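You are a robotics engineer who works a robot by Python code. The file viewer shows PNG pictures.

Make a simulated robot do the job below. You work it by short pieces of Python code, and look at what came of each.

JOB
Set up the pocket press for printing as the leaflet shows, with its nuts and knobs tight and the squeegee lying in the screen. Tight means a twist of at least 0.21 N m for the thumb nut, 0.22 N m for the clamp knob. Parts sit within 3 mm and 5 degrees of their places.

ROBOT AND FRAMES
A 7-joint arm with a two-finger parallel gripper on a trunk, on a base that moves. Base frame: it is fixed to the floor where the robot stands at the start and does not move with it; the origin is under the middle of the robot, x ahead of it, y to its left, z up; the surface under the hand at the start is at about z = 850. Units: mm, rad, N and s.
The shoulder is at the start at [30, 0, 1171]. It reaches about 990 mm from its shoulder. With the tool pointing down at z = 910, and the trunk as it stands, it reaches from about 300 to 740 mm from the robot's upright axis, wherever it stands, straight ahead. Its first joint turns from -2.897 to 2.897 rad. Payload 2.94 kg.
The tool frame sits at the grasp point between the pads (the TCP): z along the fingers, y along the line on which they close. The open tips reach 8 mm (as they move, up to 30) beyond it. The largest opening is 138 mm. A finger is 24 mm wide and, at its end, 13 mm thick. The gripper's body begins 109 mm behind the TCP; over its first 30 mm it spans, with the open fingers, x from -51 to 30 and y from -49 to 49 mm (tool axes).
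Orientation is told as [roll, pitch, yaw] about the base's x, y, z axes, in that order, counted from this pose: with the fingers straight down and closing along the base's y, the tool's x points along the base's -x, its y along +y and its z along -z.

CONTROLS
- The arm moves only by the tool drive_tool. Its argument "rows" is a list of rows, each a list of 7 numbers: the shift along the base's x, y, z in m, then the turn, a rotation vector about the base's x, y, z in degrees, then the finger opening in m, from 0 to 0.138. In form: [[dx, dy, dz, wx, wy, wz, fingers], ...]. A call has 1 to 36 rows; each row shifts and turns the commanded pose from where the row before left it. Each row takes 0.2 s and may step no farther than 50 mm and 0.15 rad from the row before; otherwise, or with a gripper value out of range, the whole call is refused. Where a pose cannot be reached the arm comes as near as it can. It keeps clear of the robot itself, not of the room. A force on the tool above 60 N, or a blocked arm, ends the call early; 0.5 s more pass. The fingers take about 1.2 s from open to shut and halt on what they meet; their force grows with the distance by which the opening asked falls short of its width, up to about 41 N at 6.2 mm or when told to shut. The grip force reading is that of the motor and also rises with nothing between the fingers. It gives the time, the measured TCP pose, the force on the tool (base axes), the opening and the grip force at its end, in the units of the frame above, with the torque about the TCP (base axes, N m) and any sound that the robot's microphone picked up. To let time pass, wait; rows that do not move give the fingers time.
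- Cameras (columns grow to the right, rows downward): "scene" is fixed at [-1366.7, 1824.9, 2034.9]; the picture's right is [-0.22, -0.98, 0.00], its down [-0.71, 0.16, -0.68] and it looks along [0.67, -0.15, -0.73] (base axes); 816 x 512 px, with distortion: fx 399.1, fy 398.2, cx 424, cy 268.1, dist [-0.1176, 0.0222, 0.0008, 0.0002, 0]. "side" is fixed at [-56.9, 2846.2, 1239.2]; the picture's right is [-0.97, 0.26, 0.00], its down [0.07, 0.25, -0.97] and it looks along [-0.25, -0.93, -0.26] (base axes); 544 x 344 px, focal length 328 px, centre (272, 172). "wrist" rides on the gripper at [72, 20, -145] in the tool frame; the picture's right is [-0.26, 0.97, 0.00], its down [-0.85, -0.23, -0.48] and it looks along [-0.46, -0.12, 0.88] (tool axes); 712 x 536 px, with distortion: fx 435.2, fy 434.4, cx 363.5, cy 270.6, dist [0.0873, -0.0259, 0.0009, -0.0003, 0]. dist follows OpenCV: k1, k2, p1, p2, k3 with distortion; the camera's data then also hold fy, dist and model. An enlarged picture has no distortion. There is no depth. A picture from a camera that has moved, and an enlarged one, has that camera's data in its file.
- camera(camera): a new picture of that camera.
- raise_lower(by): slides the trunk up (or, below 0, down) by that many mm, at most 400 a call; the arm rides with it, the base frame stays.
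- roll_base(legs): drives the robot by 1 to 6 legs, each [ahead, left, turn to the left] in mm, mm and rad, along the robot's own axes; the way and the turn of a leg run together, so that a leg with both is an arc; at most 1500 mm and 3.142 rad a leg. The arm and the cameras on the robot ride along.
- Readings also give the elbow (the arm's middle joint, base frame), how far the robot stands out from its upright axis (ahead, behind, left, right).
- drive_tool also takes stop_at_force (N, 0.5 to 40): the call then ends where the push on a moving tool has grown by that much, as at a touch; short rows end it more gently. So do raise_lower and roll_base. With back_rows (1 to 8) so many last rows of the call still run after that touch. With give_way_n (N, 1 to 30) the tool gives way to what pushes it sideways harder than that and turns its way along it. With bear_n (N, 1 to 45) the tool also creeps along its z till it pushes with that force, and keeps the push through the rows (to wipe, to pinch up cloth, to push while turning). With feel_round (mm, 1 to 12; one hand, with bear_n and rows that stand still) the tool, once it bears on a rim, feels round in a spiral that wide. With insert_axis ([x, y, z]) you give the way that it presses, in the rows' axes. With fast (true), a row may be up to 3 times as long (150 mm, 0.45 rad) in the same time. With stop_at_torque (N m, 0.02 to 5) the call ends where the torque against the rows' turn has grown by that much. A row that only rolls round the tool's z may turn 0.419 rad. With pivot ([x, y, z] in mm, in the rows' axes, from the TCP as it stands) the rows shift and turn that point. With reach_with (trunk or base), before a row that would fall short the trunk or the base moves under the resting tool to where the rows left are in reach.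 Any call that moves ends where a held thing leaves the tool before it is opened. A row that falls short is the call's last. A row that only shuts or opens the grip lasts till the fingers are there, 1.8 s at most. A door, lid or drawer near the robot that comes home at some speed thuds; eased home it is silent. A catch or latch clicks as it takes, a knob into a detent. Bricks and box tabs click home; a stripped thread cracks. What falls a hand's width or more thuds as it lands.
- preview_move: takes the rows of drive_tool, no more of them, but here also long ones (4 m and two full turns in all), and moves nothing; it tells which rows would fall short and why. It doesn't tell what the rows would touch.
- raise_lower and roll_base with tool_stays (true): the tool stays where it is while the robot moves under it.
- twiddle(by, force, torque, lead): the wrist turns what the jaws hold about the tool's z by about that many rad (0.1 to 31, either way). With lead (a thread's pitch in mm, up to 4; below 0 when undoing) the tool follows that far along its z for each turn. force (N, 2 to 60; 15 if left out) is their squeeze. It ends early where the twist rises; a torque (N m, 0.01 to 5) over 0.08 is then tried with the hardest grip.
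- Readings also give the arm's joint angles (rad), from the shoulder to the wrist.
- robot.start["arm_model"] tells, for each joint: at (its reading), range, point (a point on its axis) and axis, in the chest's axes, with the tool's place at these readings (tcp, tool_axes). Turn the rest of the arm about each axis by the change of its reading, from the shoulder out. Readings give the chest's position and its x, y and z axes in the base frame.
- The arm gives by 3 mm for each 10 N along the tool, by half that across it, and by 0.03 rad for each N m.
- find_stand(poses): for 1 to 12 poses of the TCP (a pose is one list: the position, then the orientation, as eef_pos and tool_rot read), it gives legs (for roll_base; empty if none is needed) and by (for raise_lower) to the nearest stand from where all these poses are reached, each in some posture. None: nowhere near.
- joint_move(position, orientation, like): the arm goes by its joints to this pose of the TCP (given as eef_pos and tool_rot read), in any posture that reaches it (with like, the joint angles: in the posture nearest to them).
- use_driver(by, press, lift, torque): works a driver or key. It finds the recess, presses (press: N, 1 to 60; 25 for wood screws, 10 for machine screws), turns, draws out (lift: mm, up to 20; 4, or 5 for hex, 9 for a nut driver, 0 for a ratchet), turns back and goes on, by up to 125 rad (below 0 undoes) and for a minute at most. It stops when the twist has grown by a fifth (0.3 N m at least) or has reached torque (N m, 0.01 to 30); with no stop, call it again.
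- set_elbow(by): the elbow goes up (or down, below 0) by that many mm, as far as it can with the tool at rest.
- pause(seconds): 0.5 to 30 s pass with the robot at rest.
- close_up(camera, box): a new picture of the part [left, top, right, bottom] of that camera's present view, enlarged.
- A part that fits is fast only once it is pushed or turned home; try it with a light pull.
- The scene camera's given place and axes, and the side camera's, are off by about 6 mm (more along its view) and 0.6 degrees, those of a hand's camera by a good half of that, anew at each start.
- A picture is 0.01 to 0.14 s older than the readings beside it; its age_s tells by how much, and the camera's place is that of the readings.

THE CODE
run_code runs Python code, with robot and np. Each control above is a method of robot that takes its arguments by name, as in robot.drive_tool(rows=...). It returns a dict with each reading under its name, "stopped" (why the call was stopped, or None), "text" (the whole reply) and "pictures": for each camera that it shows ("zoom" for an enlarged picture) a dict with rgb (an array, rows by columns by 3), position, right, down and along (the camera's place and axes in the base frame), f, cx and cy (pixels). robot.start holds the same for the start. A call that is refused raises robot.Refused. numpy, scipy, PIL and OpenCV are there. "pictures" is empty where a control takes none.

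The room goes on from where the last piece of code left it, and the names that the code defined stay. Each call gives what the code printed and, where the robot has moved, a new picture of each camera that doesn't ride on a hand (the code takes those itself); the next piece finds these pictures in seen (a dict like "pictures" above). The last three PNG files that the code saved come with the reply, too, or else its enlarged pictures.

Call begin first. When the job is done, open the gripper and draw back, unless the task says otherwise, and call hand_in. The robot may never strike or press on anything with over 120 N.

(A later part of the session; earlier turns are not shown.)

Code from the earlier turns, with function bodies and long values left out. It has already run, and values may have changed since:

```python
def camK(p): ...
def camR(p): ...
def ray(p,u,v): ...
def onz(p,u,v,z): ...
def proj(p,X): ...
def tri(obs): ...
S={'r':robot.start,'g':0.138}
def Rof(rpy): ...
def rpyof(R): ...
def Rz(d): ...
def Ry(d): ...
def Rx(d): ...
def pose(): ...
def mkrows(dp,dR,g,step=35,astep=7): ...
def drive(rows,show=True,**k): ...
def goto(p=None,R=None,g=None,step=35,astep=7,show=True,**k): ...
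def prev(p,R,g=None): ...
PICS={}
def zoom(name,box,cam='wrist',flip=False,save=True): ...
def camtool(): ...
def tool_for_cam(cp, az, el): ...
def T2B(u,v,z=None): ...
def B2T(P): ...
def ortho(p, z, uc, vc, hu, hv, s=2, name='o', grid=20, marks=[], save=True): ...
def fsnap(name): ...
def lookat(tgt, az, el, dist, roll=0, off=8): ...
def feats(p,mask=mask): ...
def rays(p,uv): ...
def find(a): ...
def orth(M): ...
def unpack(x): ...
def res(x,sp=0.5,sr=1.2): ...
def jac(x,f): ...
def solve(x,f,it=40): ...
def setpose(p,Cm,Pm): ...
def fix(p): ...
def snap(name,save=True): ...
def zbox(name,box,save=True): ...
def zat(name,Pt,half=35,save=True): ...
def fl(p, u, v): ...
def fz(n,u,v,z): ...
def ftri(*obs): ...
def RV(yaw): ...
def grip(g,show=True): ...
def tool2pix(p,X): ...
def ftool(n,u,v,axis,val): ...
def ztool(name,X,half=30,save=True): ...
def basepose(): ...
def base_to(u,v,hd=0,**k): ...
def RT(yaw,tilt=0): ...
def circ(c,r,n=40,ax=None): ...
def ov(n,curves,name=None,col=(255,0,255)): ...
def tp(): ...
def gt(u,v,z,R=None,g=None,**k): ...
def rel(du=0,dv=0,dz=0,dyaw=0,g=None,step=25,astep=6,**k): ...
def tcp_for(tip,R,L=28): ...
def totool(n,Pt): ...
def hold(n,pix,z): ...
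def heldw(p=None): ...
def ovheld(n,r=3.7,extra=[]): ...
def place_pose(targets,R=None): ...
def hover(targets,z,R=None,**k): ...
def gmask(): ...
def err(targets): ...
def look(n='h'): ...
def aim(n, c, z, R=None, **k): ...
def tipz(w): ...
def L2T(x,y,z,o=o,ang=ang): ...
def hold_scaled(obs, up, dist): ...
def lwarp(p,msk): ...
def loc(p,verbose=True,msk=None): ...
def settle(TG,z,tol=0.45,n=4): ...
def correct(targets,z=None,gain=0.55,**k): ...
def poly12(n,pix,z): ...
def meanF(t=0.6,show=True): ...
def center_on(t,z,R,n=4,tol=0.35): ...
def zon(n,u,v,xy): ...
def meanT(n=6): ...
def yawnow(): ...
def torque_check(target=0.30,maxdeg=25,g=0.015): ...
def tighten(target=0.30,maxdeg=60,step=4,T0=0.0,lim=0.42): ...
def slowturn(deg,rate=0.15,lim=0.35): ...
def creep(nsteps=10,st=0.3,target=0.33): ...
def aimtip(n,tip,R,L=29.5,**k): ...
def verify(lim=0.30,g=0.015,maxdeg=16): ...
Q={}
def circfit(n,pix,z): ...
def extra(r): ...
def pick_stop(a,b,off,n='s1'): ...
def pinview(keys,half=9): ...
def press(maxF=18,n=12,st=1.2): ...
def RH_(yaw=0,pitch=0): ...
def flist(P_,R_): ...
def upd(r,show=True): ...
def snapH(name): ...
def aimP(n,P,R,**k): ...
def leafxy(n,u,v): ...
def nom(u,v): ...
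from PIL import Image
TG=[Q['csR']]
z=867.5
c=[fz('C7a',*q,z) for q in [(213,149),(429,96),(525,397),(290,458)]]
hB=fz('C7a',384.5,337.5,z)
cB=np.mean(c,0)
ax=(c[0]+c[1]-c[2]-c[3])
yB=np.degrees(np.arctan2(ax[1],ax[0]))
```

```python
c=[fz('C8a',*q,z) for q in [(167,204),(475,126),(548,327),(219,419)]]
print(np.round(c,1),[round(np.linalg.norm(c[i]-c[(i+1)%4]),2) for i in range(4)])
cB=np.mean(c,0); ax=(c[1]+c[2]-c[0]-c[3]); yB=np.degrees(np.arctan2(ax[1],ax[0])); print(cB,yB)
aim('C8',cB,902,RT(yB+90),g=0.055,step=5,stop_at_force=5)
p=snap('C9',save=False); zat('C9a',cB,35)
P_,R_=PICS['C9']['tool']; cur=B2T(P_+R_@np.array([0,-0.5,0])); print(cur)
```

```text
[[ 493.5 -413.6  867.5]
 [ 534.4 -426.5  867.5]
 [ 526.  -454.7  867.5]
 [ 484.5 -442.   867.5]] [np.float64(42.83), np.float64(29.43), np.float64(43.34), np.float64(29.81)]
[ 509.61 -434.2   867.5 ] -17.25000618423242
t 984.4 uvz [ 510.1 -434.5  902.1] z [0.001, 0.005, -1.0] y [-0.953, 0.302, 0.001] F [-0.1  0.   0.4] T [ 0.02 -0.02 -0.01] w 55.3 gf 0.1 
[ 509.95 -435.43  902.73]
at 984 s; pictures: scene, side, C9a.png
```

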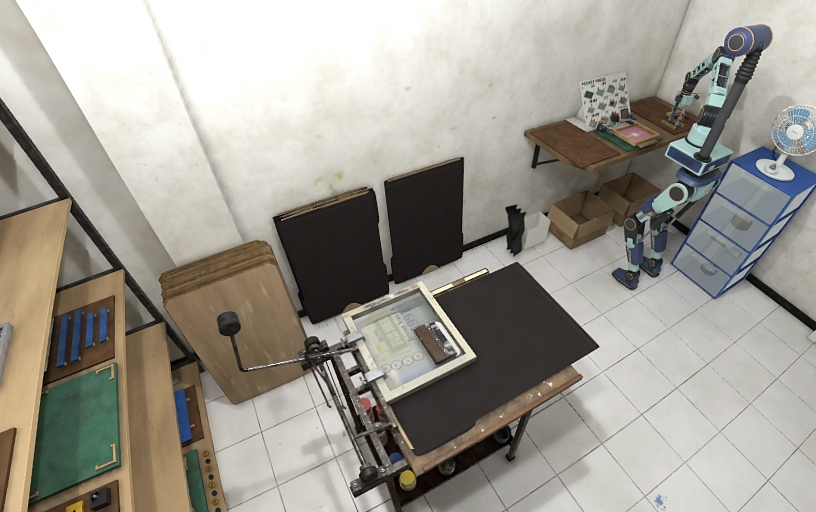

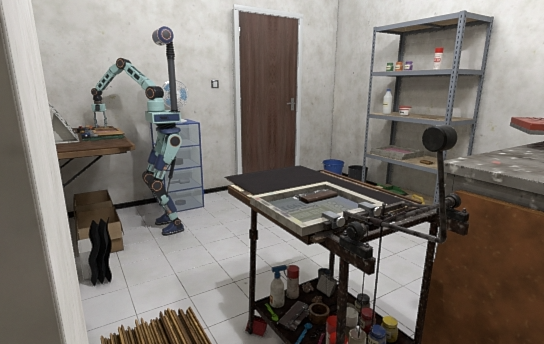

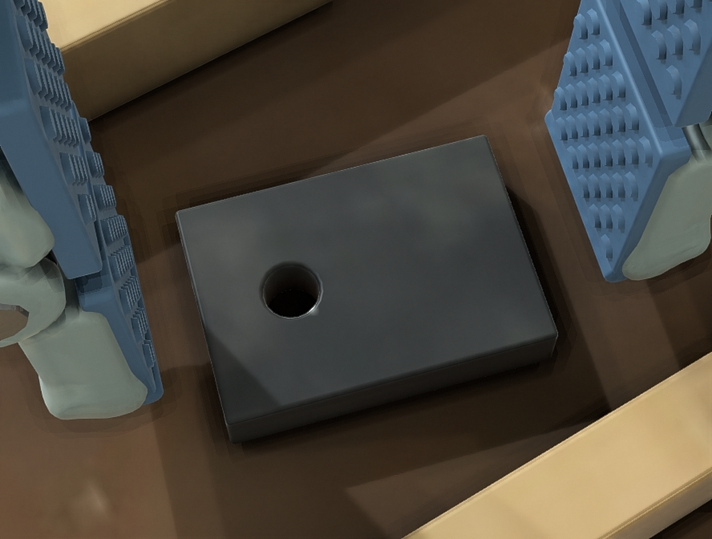

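```python
c=[fz('C9a',*q,z) for q in [(175,212),(485,135),(558,334),(228,424)]]; cB=np.mean(c,0); print(cB,cur)
rel(dz=890.9-cur[2],step=2,stop_at_force=4)
grip(0.047,False); grip(0.035)
meanF()
p=snap('C10',save=False); ztool('C10a',(0,0,23),32)
```

```text
[ 510.23 -435.02  867.5 ] [ 509.95 -435.43  902.73]
t 986.1 uvz [ 510.1 -435.7  891.4] z [0.002, 0.003, -1.0] y [-0.953, 0.302, -0.001] F [0.  0.7 0.1] T [-0.   -0.01  0.01] w 55.3 gf 0.0 
t 987.5 uvz [ 509.8 -435.4  891.4] z [0.002, 0.003, -1.0] y [-0.953, 0.302, -0.001] F [-0.8  0.3  0.3] T [-0.02 -0.02  0.  ] w 42.8 gf 39.8 
meanF [ 0.32  0.44 -0.33] T [-0.01 -0.01 -0.03] z 891.4
at 988 s; pictures: scene, side, C10a.png
```

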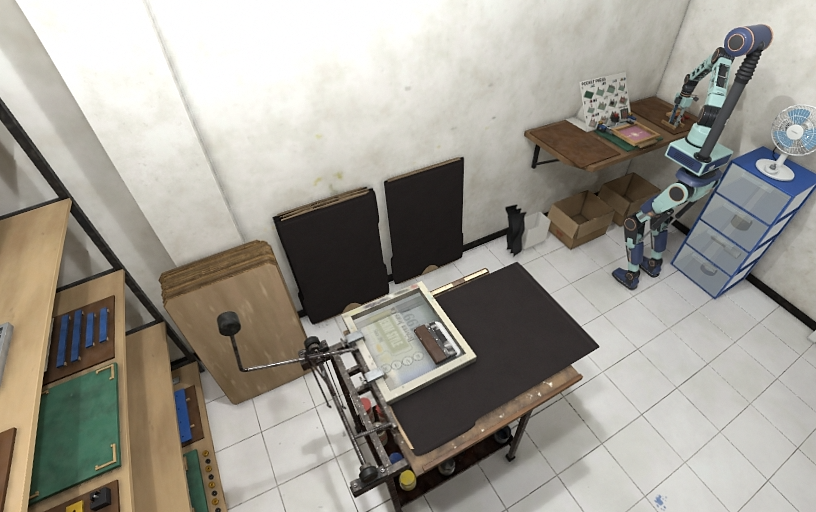

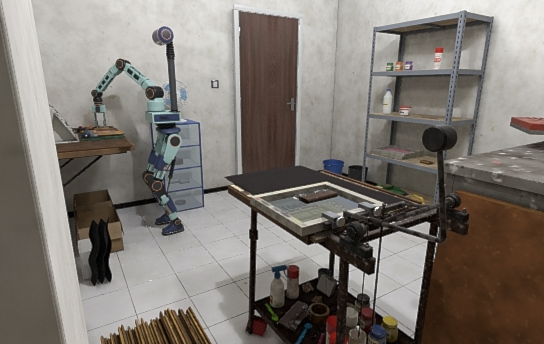

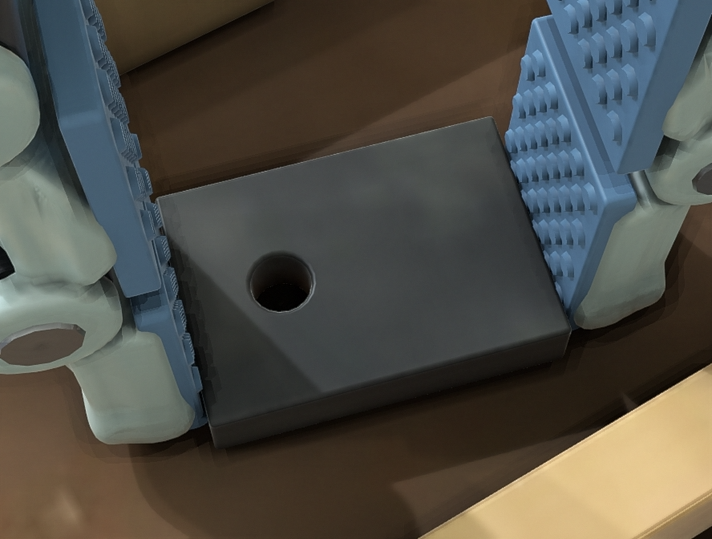

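```python
hold('C10a',[(281,281.5)],867.5)
c=[fz('C10a',*q,867.5) for q in [(158,198),(493,116),(572,330),(210,426)]]; print([round(np.linalg.norm(c[i]-c[(i+1)%4]),2) for i in range(4)])
P_,R_=PICS['C10a']['tool']; a_=R_.T@T2B(*(c[0]+c[3]-c[1]-c[2])); print('axis in tool',a_/np.linalg.norm(a_))
rel(dz=30,step=6); meanF()
p=snap('C11',save=False); ztool('C11a',(0,0,23),32); ovheld('C11a')
rel(dz=85)
gt(530,-250,1005,RT(-10),astep=10)
gt(590,20,1005,RT(-90),astep=10)
print(S['r']['joint angles'])
look('C12'); Image.fromarray(PICS['C12']['rgb'][::-1,::-1]).save('C12.png')
```

```text
held [[-1.1   8.83 23.64]] up [-0.  0. -1.] world [array([ 501.12, -431.74,  867.5 ])] 0.0
[np.float64(42.97), np.float64(29.93), np.float64(43.4), np.float64(29.96)]
axis in tool [ 0.  1. -0.]
t 989.5 uvz [ 509.3 -434.2  920.7] z [0.002, 0.003, -1.0] y [-0.953, 0.302, -0.001] F [ 0.3 -0.4 -0.6] T [ 0.01 -0.02  0.  ] w 42.8 gf 39.4 
meanF [ 0.01  0.04 -0.82] T [-0.02 -0.02 -0.02] z 920.2
t 991.3 uvz [ 509.8 -436.6 1005.2] z [0.002, 0.003, -1.0] y [-0.953, 0.302, -0.001] F [ 0.6  0.  -1. ] T [-0.01  0.01  0.  ] w 42.8 gf 39.8 
Traceback (most recent call last):
  File "code176", line 7, in <module>
    gt(530,-250,1005,RT(-10),astep=10)
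    ~~^^^^^^^^^^^^^^^^^^^^^^^^^^^^^^^^
  File "code31", line 13, in gt
    def gt(u,v,z,R=None,g=None,**k): return goto(T2B(u,v,z),R,g,**k)
                                            ~~~~^^^^^^^^^^^^^^^^^^^^
  File "code3", line 35, in goto
    return drive(mkrows(np.array(p,float)-p0,R@Rc.T,g,step,astep),show,**k)
  File "code3", line 26, in drive
    r=robot.drive_tool(rows=rows[i:i+36],**k); upd(r,show)
Refused: row 1 steps farther than a row can; nothing moved
at 991 s; pictures: scene, side, C11a.png
```

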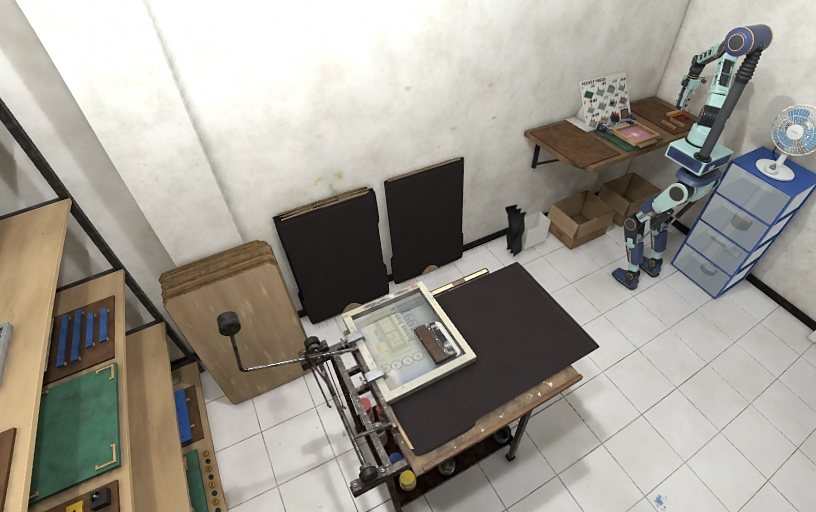

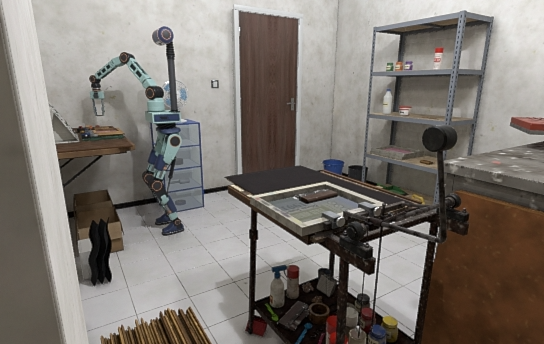

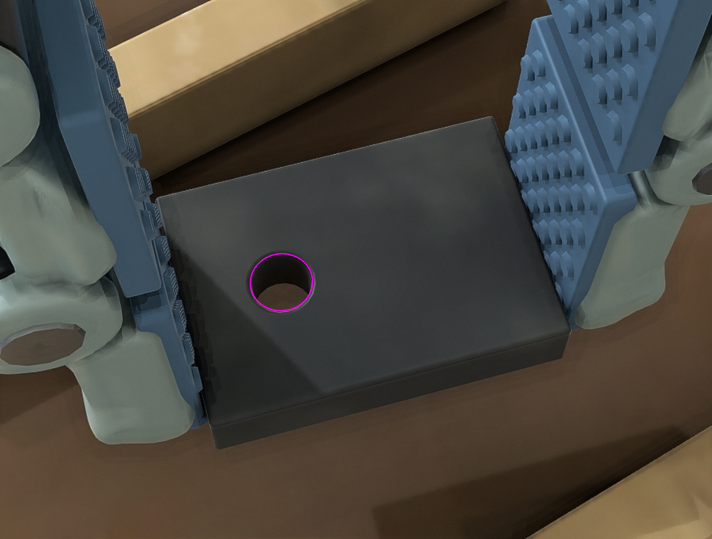

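```python
gt(530,-250,1005,RT(-10),astep=7)
gt(590,20,1005,RT(-90),astep=7)
print(S['r']['joint angles'])
TG=[Q['csL']]
hover(TG,960,RT(-90))
look('C12'); err(TG); ov('C12',[Q['csL'],Q['csR']])
```

```text
t 994.3 uvz [ 528.9 -248.  1006.8] z [-0.005, -0.0, -1.0] y [0.174, 0.985, -0.001] F [ 0.9 -0.5 -1.4] T [ 0.03 -0.01  0.01] w 42.8 gf 39.1 
t 997.2 uvz [ 591.6   20.  1003.9] z [-0.005, -0.0, -1.0] y [1.0, 0.005, -0.005] F [ 0.1  0.6 -1.5] T [ 0.01 -0.01  0.01] w 42.8 gf 39.5 
[-0.318, 0.45, -0.248, 1.859, 0.143, 0.853, 1.562]
t 997.8 uvz [603.9  29.5 985.6] z [0.003, -0.002, -1.0] y [1.0, -0.003, 0.003] F [-0.6  0.3 -1.4] T [ 0.03 -0.05  0.04] w 42.8 gf 39.5 
loc n 70 d [ 0.58  0.22 -1.23] [-0.04  0.16  0.27] res 0.05
held at [[613.17, 28.36, 960.47]] err [0.43 1.03] dyaw 0.00 tilt [-0.21  0.01]
at 998 s; pictures: scene, side, C12.png
```

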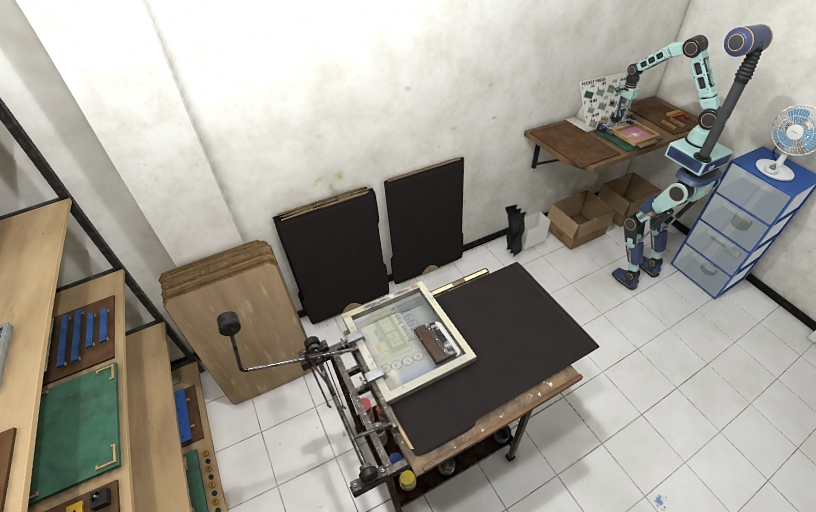

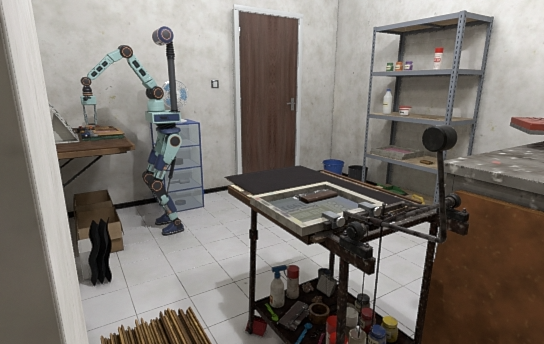

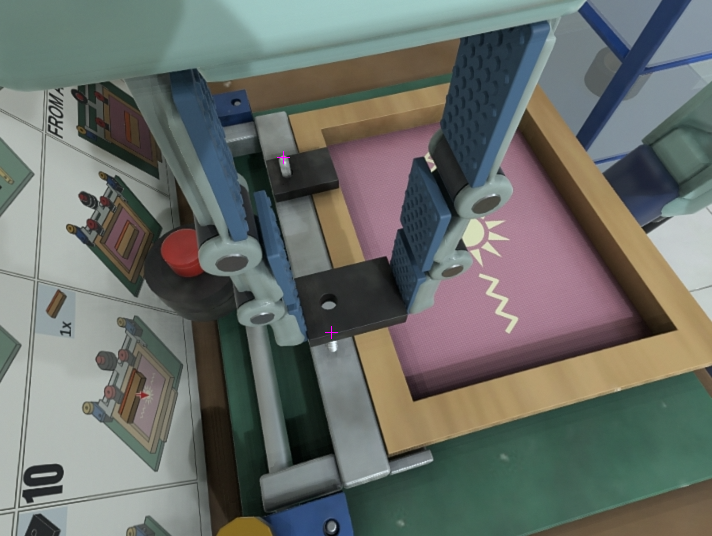

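```python
correct(TG,940,show=False)
settle(TG,935,tol=0.45,n=5)
ztool('hz',(0,4,28),28); ovheld('hz',extra=[Q['csL']])
zat('hz2',Q['csR'],20); ov('hz2',[Q['csR']])
```

```text
loc n 50 d [ 0.37 -0.07 -0.6 ] [-0.23 -0.06 -0.08] res 0.06
held at [[613.02, 28.83, 939.24]] err [0.58 0.56] dyaw 0.00 tilt [-0.19 -0.03]
loc n 52 d [ 0.91 -0.68 -0.95] [-0.37 -0.26  0.23] res 0.06
held at [[613.78, 30.15, 934.7]] err [-0.18 -0.76] dyaw 0.00 tilt [-0.18 -0.02]
loc n 51 d [ 0.86 -0.6  -1.08] [ 0.25 -0.15 -0.82] res 0.08
held at [[613.72, 30.15, 934.9]] err [-0.12 -0.76] dyaw 0.00 tilt [-0.27 -0.01]
loc n 51 d [ 0.07 -0.33 -0.46] [ 0.21  0.01 -0.53] res 0.07
held at [[614.31, 28.62, 935.5]] err [-0.71  0.78] dyaw 0.00 tilt [-0.23  0.04]
loc n 52 d [ 0.08 -0.29 -1.18] [0.35 0.36 0.13] res 0.05
held at [[613.53, 29.03, 935.01]] err [0.07 0.37] dyaw 0.00 tilt [-0.25  0.09]
at 1000 s; pictures: scene, side, hz.png, hz2.png
```

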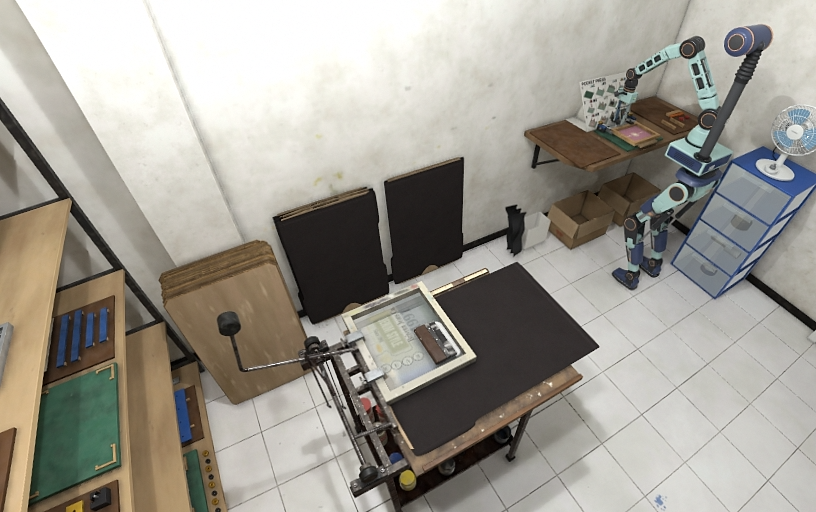

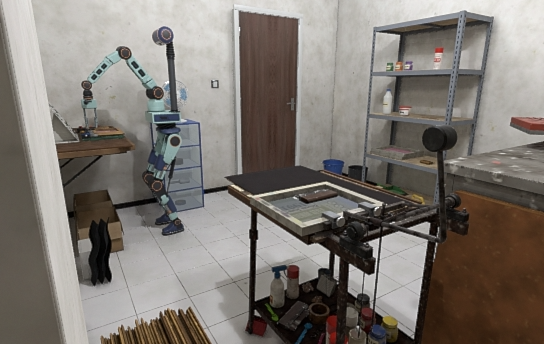

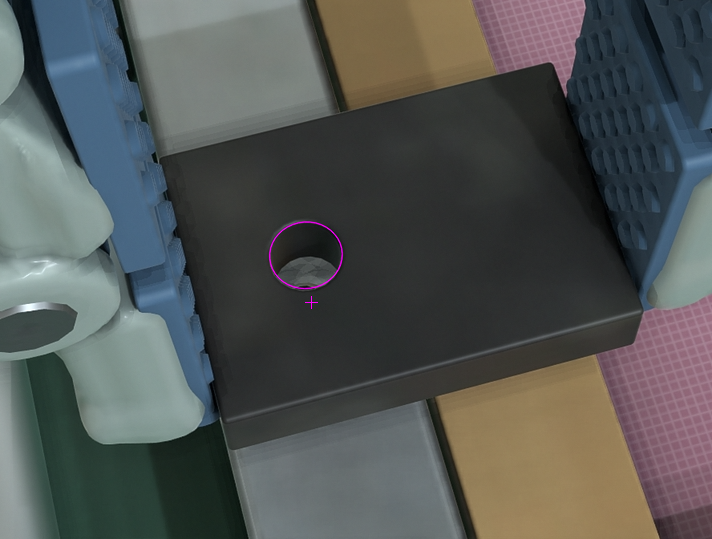

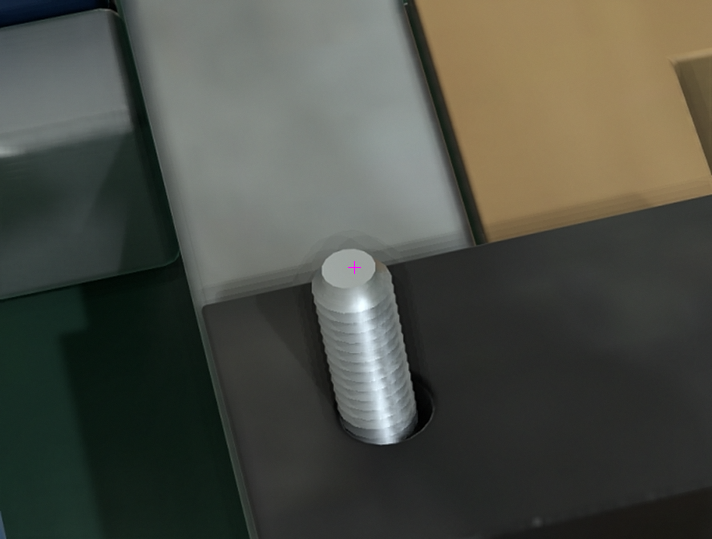

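```python
r=rel(du=0.5,dv=0.3,dz=-3,step=1.5,stop_at_force=4)
r=rel(dz=-9,step=1.2,stop_at_force=4)
meanF()
look(); err(TG)
ztool('hz',(0,4,28),28)
```

```text
t 1001.2 uvz [603.6  31.5 955.8] z [0.005, -0.006, -1.0] y [1.0, -0.004, 0.005] F [ 0.6 -0.6 -0.3] T [ 0.01 -0.    0.  ] w 42.8 gf 39.6 
t 1003.1 uvz [605.   30.8 947.6] z [0.002, -0.005, -1.0] y [1.0, -0.003, 0.002] F [-0.1  0.2 -0.5] T [-0.01 -0.01 -0.03] w 42.8 gf 39.5 
meanF [-0.27 -0.07 -0.48] T [-0.02 -0.    0.01] z 947.6
loc n 48 d [ 0.33  0.03 -0.48] [-0.34 -0.04  0.2 ] res 0.06
held at [[613.84, 29.11, 923.72]] err [-0.24  0.29] dyaw 0.00 tilt [-0.29 -0.02]
at 1004 s; pictures: scene, side, hz.png
```

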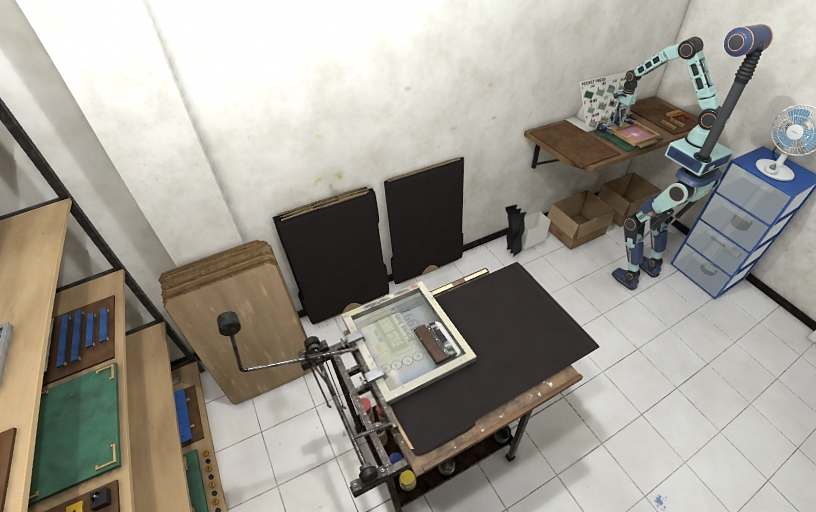

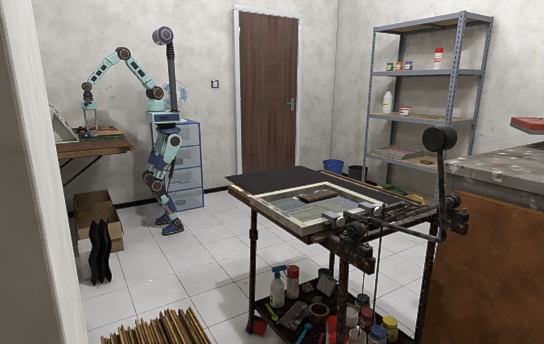

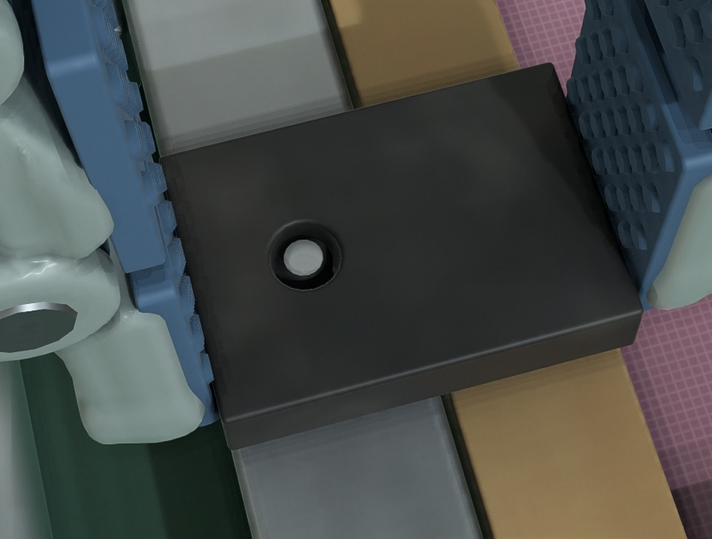

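```python
r=rel(dz=-17.5,step=1.0,stop_at_force=3)
meanF()
look(); d,_,_=err(TG)
zz=heldw()[0][0][2]
if zz<909.6:
    drive([[0,0,0,0,0,0,0.041],[0,0,0,0,0,0,0.047],[0,0,0,0,0,0,0.055],[0,0,0,0,0,0,0.055]])
    rel(dz=30,step=8)
    rel(dz=45)
    gt(600,-31,1020,RT(0),g=0.11)
    look('C13'); zat('C13a',(605,-31,908),70)
    _=ortho(PICS['C13a'],908.3,603,-31,40,100,s=5,name='o',grid=10)
```

```text
t 1007.9 uvz [603.6  32.7 931.2] z [0.004, -0.002, -1.0] y [1.0, -0.004, 0.004] F [ 0.1 -0.2  0.3] T [-0.03  0.03  0.  ] w 42.8 gf 39.1 STOP
   > stopped in row 18: the force on the tool changed by as much as was asked
meanF [ 0.1  -0.18  1.69] T [ 0.01  0.02 -0.01] z 931.3
loc n 39 d [ 0.75 -1.54 -0.31] [-0.33 -0.23 -0.08] res 0.06
held at [[613.66, 29.16, 907.71]] err [-0.06  0.24] dyaw 0.00 tilt [-0.25  0.02]
t 1009.9 uvz [603.6  33.1 931.1] z [0.002, -0.002, -1.0] y [1.0, -0.002, 0.002] F [-0.2 -0.   0.3] T [ 0.02  0.   -0.01] w 55.9 gf 0.0 
t 1011.2 uvz [604.   31.8 961.3] z [0.003, -0.003, -1.0] y [1.0, -0.004, 0.003] F [1.6 0.9 0.3] T [-0.02 -0.02 -0.04] w 55.9 gf 0.0 
t 1012.0 uvz [ 605.    32.1 1007. ] z [0.003, -0.004, -1.0] y [1.0, -0.002, 0.003] F [-0.7 -0.2 -0.1] T [ 0.02 -0.01  0.01] w 55.9 gf 0.1 
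t 1015.1 uvz [ 598.3  -32.4 1020.3] z [0.007, 0.003, -1.0] y [0.003, 1.0, 0.003] F [ 0.  -0.2 -1.1] T [ 0.02 -0.01  0.01] w 109.8 gf 0.2 
loc n 117 d [ 0.55  0.54 -0.32] [0.24 0.18 0.49] res 0.04
at 1015 s; pictures: scene, side, C13a.png, o.png
```

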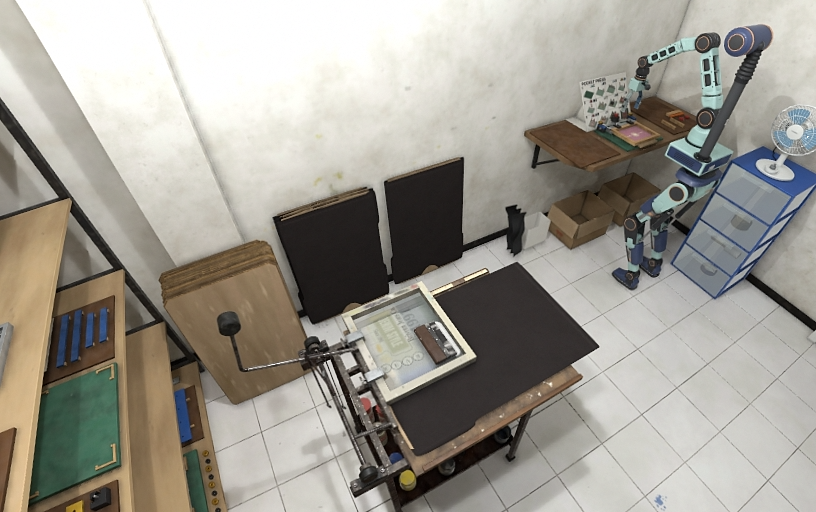

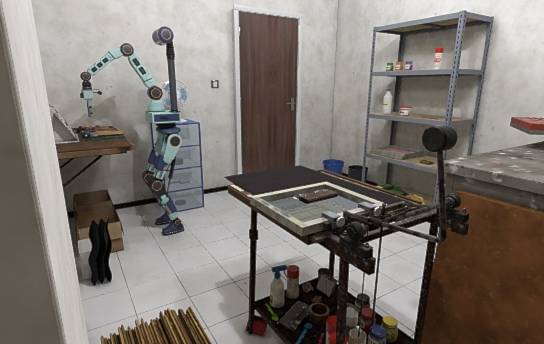

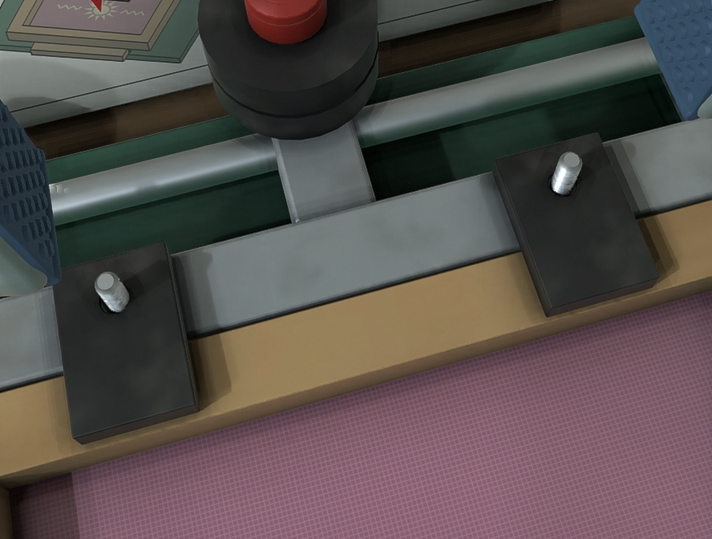

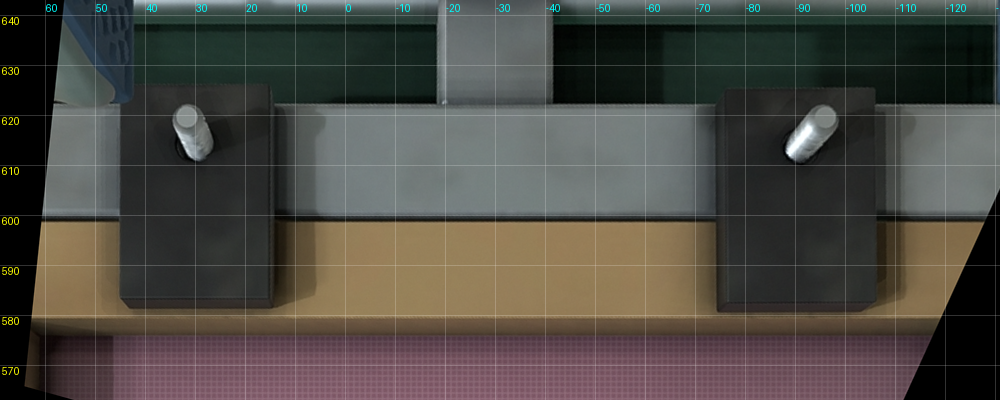

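```python
gt(540,-300,1000,RT(0),g=0.06)
gt(528.8,-558.5,985,RT(0),g=0.06)
gt(528.8,-558.5,935,RT(0),g=0.055,step=15)
p=snap('K0'); zat('K0a',(528.8,-558.5,875),28)
Image.fromarray(PICS['C0k']['rgb'][::-1,::-1]).save('C0k.png')
```

```text
t 1017.1 uvz [ 540.  -300.1 1000.1] z [-0.006, 0.008, -1.0] y [0.001, 1.0, 0.008] F [-0.1 -0.2 -0.3] T [-0.04  0.02  0.  ] w 59.6 gf 0.1 
t 1019.5 uvz [ 530.6 -558.9  985.7] z [0.002, -0.005, -1.0] y [-0.001, 1.0, -0.005] F [ 0.1  0.1 -0.6] T [ 0.04 -0.06 -0.01] w 59.6 gf 0.1 
t 1021.0 uvz [ 528.2 -556.9  933.8] z [-0.003, -0.0, -1.0] y [-0.001, 1.0, 0.0] F [-0.7  0.6 -0.1] T [-0.03 -0.02 -0.01] w 54.2 gf 0.1
at 1021 s; pictures: scene, side, K0.png, K0a.png, C0k.png
```

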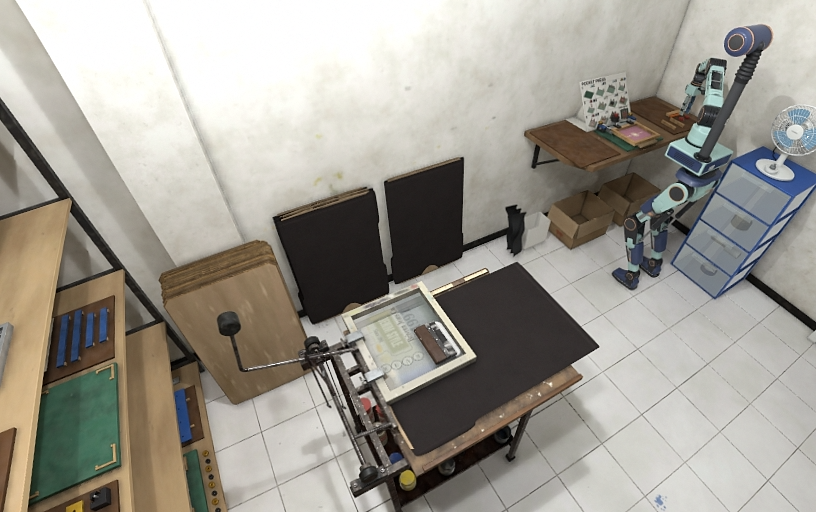

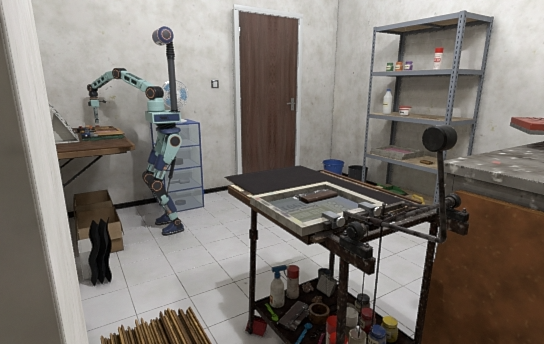

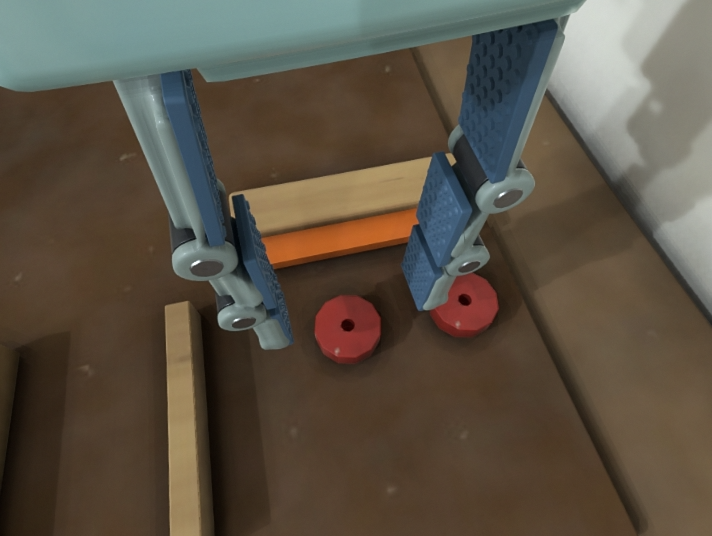

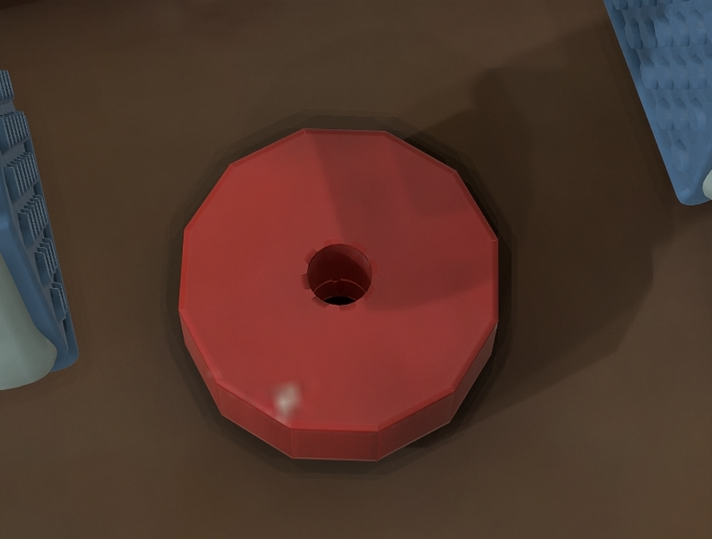

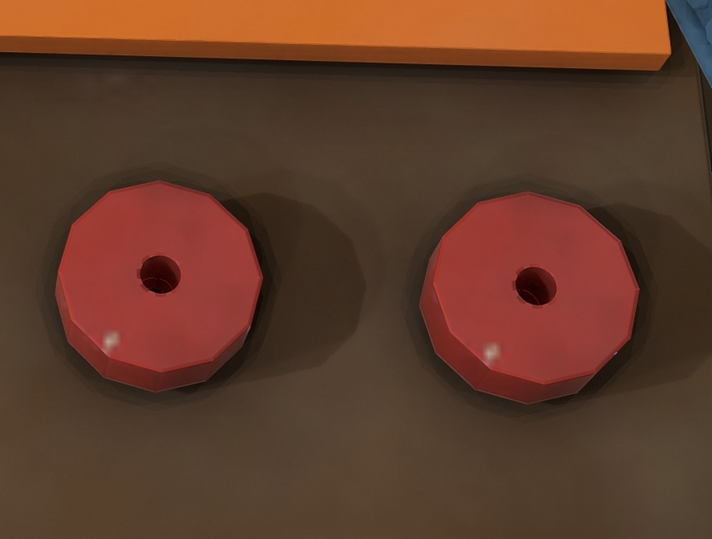

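```python
px=[(305,128),(386,131),(456,169),(498,238),(497,321),(455,392),(377,431),(291,428),(217,384),(179,310),(184,230),(229,164)]
for z in (874,875,876,877): c,ph=poly12('K0a',px,z)
print(ftri(('C0k',160,275),('K0a',339,274.5)))
a=fz('K0a',377,431,875.5); print(zon('K0a',377,461,a)); a=fz('K0a',291,428,875.5); print(zon('K0a',293,458,a))
print(fz('C0k',160,275,875.5),fz('C0k',535,286,875.5))
```

```text
c [ 529.15 -556.93] R 17.17905824033327 vertex phase -2.1315487409338627
c [ 528.79 -556.83] R 17.096989078476472 vertex phase -2.131548740933868
c [ 528.43 -556.74] R 17.014919916599148 vertex phase -2.1315487409339866
c [ 528.08 -556.64] R 16.932850754762864 vertex phase -2.131548740933933
(array([ 524.19, -555.44,  887.9 ]), array([0.4, 0.7]))
[ 511.54 -556.18  864.61]
[ 514.17 -547.78  864.61]
[ 528.85 -556.82  875.5 ] [ 526.53 -618.93  875.5 ]
at 1021 s; pictures: none, as the robot has not moved
```

```python
c1=np.array([528.45,-556.75,876.])
aim('K0',c1,908,RT(-2.13),g=0.046,step=6)
p=snap('K1',save=False); zat('K1a',c1,28)
P_,R_=PICS['K1']['tool']; cur=B2T(P_+R_@np.array([0,-0.5,0])); print(cur)
```

```text
t 1022.3 uvz [ 527.8 -559.1  907. ] z [0.005, -0.006, -1.0] y [0.036, 0.999, -0.006] F [-0.8  0.  -1. ] T [0.01 0.02 0.  ] w 45.3 gf 0.7 
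[ 527.76 -559.32  907.61]
at 1022 s; pictures: scene, side, K1a.png
```

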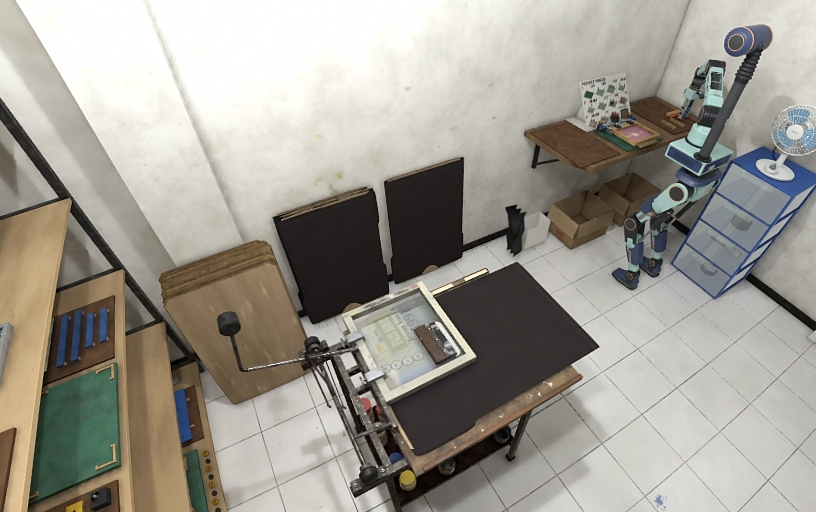

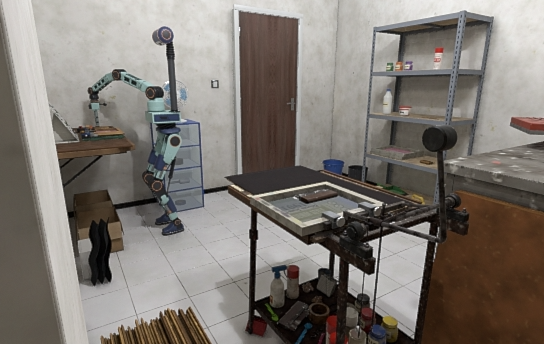

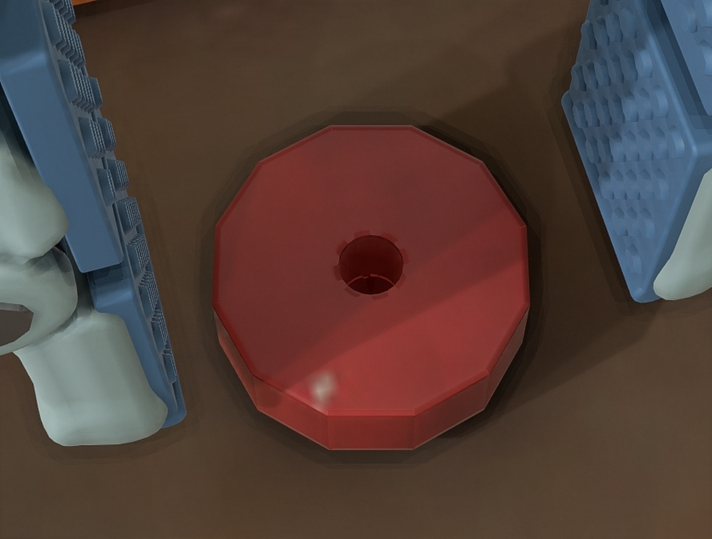

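```python
px=[(330,125),(412,125),(483,160),(527,226),(529,306),(489,375),(415,415),(328,416),(253,377),(213,307),(216,227),(260,161)]
c,ph=poly12('K1a',px,876)
P_,R_=PICS['K1']['tool']; print(totool('K1',(c[0],c[1],876)))
aim('K1',c,896.3,RT(-2.13),g=0.046,step=3,stop_at_force=4)
p=snap('K2',save=False); ztool('K2a',(0,0,20),28)
P_,R_=PICS['K2']['tool']; cur=B2T(P_+R_@np.array([0,-0.5,20])); print(cur)
```

```text
c [ 528.48 -558.54] R 17.004921855790915 vertex phase -2.137495140351866
[-0.53  0.44 31.61]
t 1023.4 uvz [ 528.1 -555.6  895.8] z [-0.002, 0.0, -1.0] y [0.034, 0.999, 0.0] F [-0.   0.3 -0.8] T [ 0.   -0.02  0.02] w 45.3 gf 0.1 
[ 528.28 -556.38  876.36]
at 1023 s; pictures: scene, side, K2a.png
```

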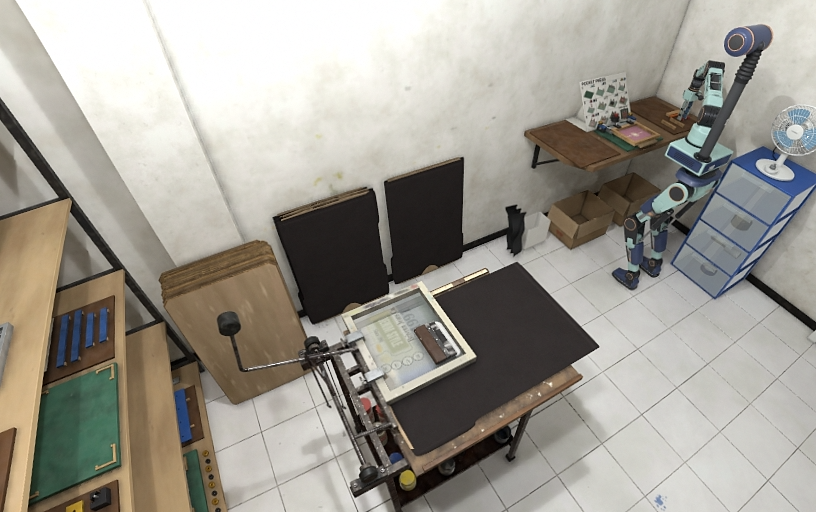

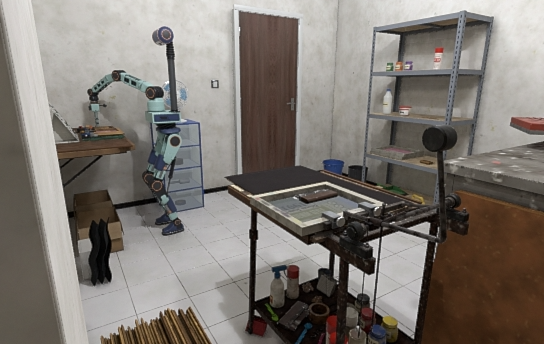

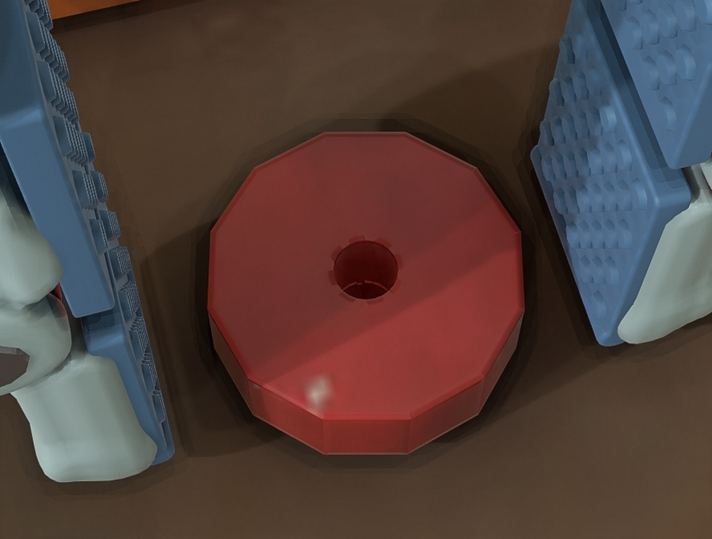

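```python
px=[(325,131),(406,131),(476,167),(522,232),(524,311),(484,380),(411,419),(324,419),(249,381),(208,311),(211,232),(254,167)]
c,ph=poly12('K2a',px,876); t=totool('K2',(c[0],c[1],876)); print(t)
grip(0.038,False); r=grip(0.031); r=grip(0.025)
p=snap('K3',save=False); ztool('K3a',(0,0,20),28)
```

```text
c [ 528.1 -557. ] R 16.99192460275692 vertex phase -2.2067338660002207
[ 0.15 -1.13 20.36]
t 1024.8 uvz [ 528.2 -555.6  895.7] z [-0.002, 0.0, -1.0] y [0.034, 0.999, 0.0] F [ 0.6 -0.8 -0.7] T [-0.02 -0.02  0.01] w 34.1 gf 15.9 
t 1025.4 uvz [ 528.2 -555.6  895.7] z [-0.002, 0.0, -1.0] y [0.034, 0.999, 0.0] F [ 0.4 -0.1 -0.2] T [-0.01 -0.03 -0.02] w 34.1 gf 39.2
at 1025 s; pictures: scene, side, K3a.png
```

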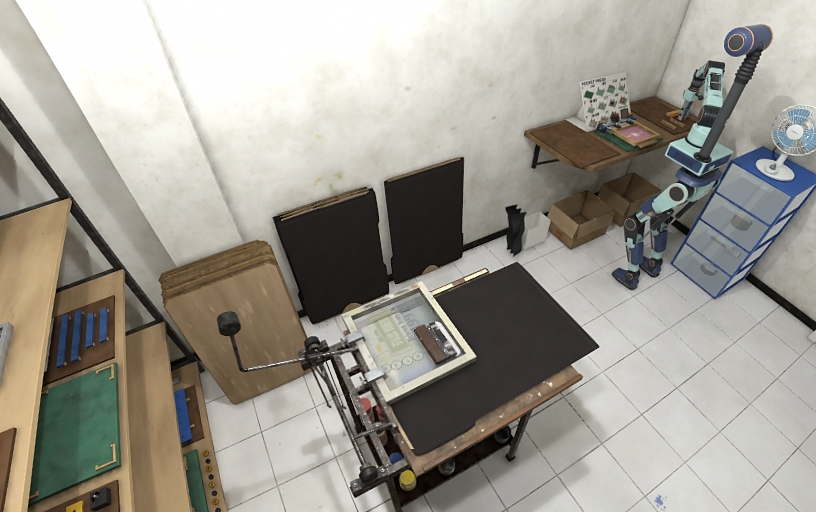

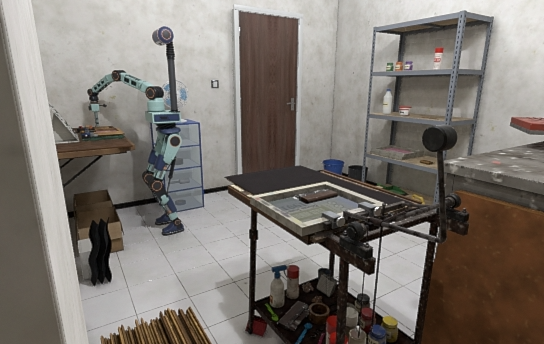

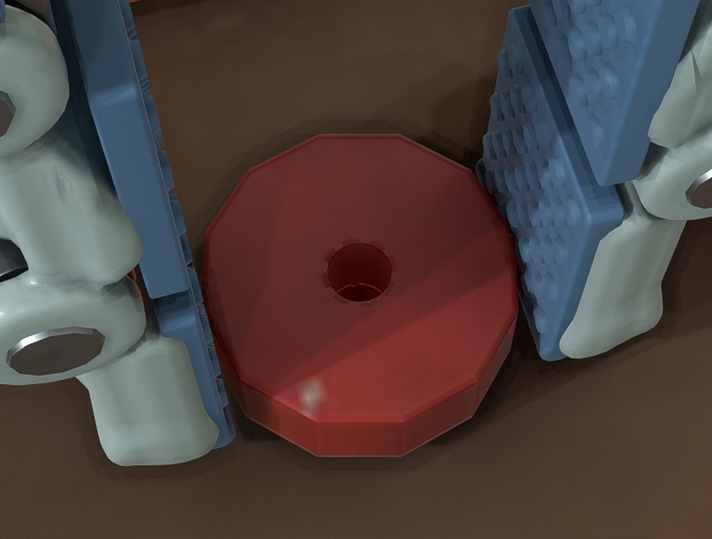

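```python
grip(0.041); rel(dyaw=20,astep=5)
p=snap('K4',save=False); ztool('K4a',(0,0,20),28)
```

```text
t 1026.2 uvz [ 528.1 -555.6  895.7] z [-0.002, 0.0, -1.0] y [0.034, 0.999, 0.0] F [-0.4  0.   0.1] T [0.01 0.01 0.01] w 41.0 gf 0.0 
t 1027.5 uvz [ 528.  -556.2  895.7] z [-0.005, -0.003, -1.0] y [-0.302, 0.953, -0.001] F [-0.3  0.2 -0.3] T [-0.   -0.01 -0.01] w 41.0 gf 0.0
at 1027 s; pictures: scene, side, K4a.png
```

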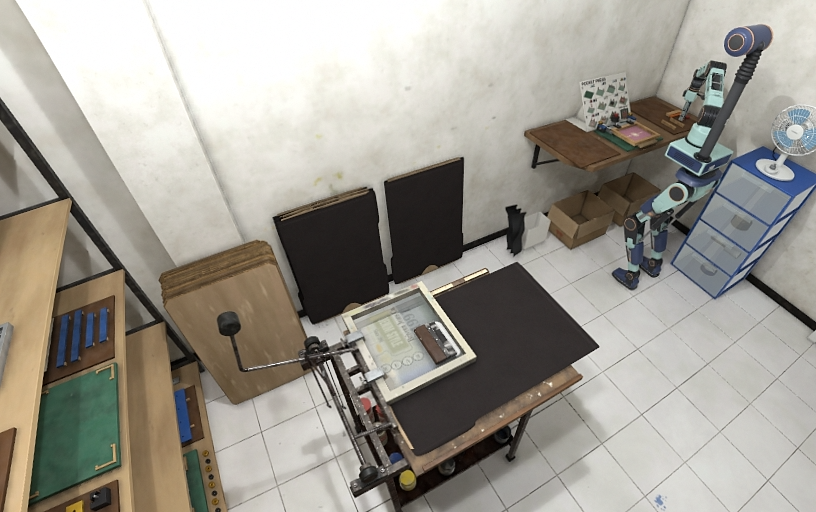

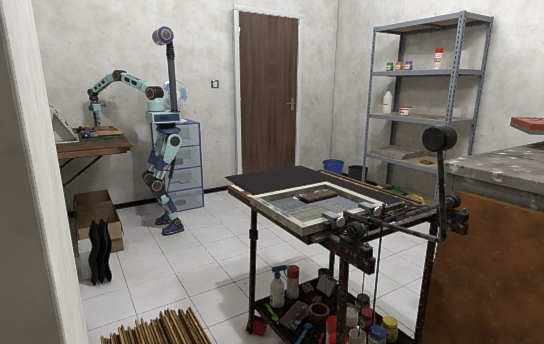

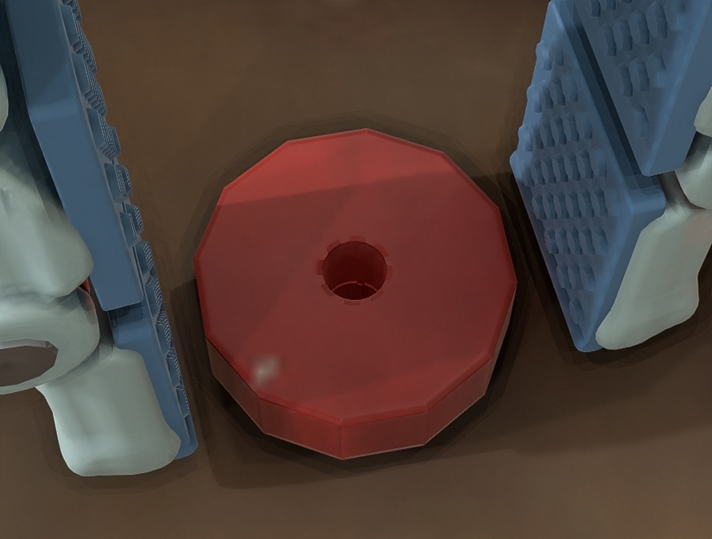

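```python
print(totool('K4',fz('K4a',355,270.5,876)))
r=grip(0.029); r=grip(0.024)
p=snap('K5',save=False); ztool('K5a',(0,0,20),28)
```

```text
[-0.2  -0.03 20.76]
t 1028.2 uvz [ 528.9 -556.   897.8] z [-0.005, -0.003, -1.0] y [-0.302, 0.953, -0.001] F [0.6 0.3 0. ] T [ 0.02 -0.01  0.  ] w 31.9 gf 11.5 
t 1028.8 uvz [ 528.9 -556.   897.8] z [-0.005, -0.003, -1.0] y [-0.302, 0.953, -0.001] F [ 0.3  0.6 -0.9] T [0.02 0.   0.  ] w 31.1 gf 38.5
at 1029 s; pictures: scene, side, K5a.png
```

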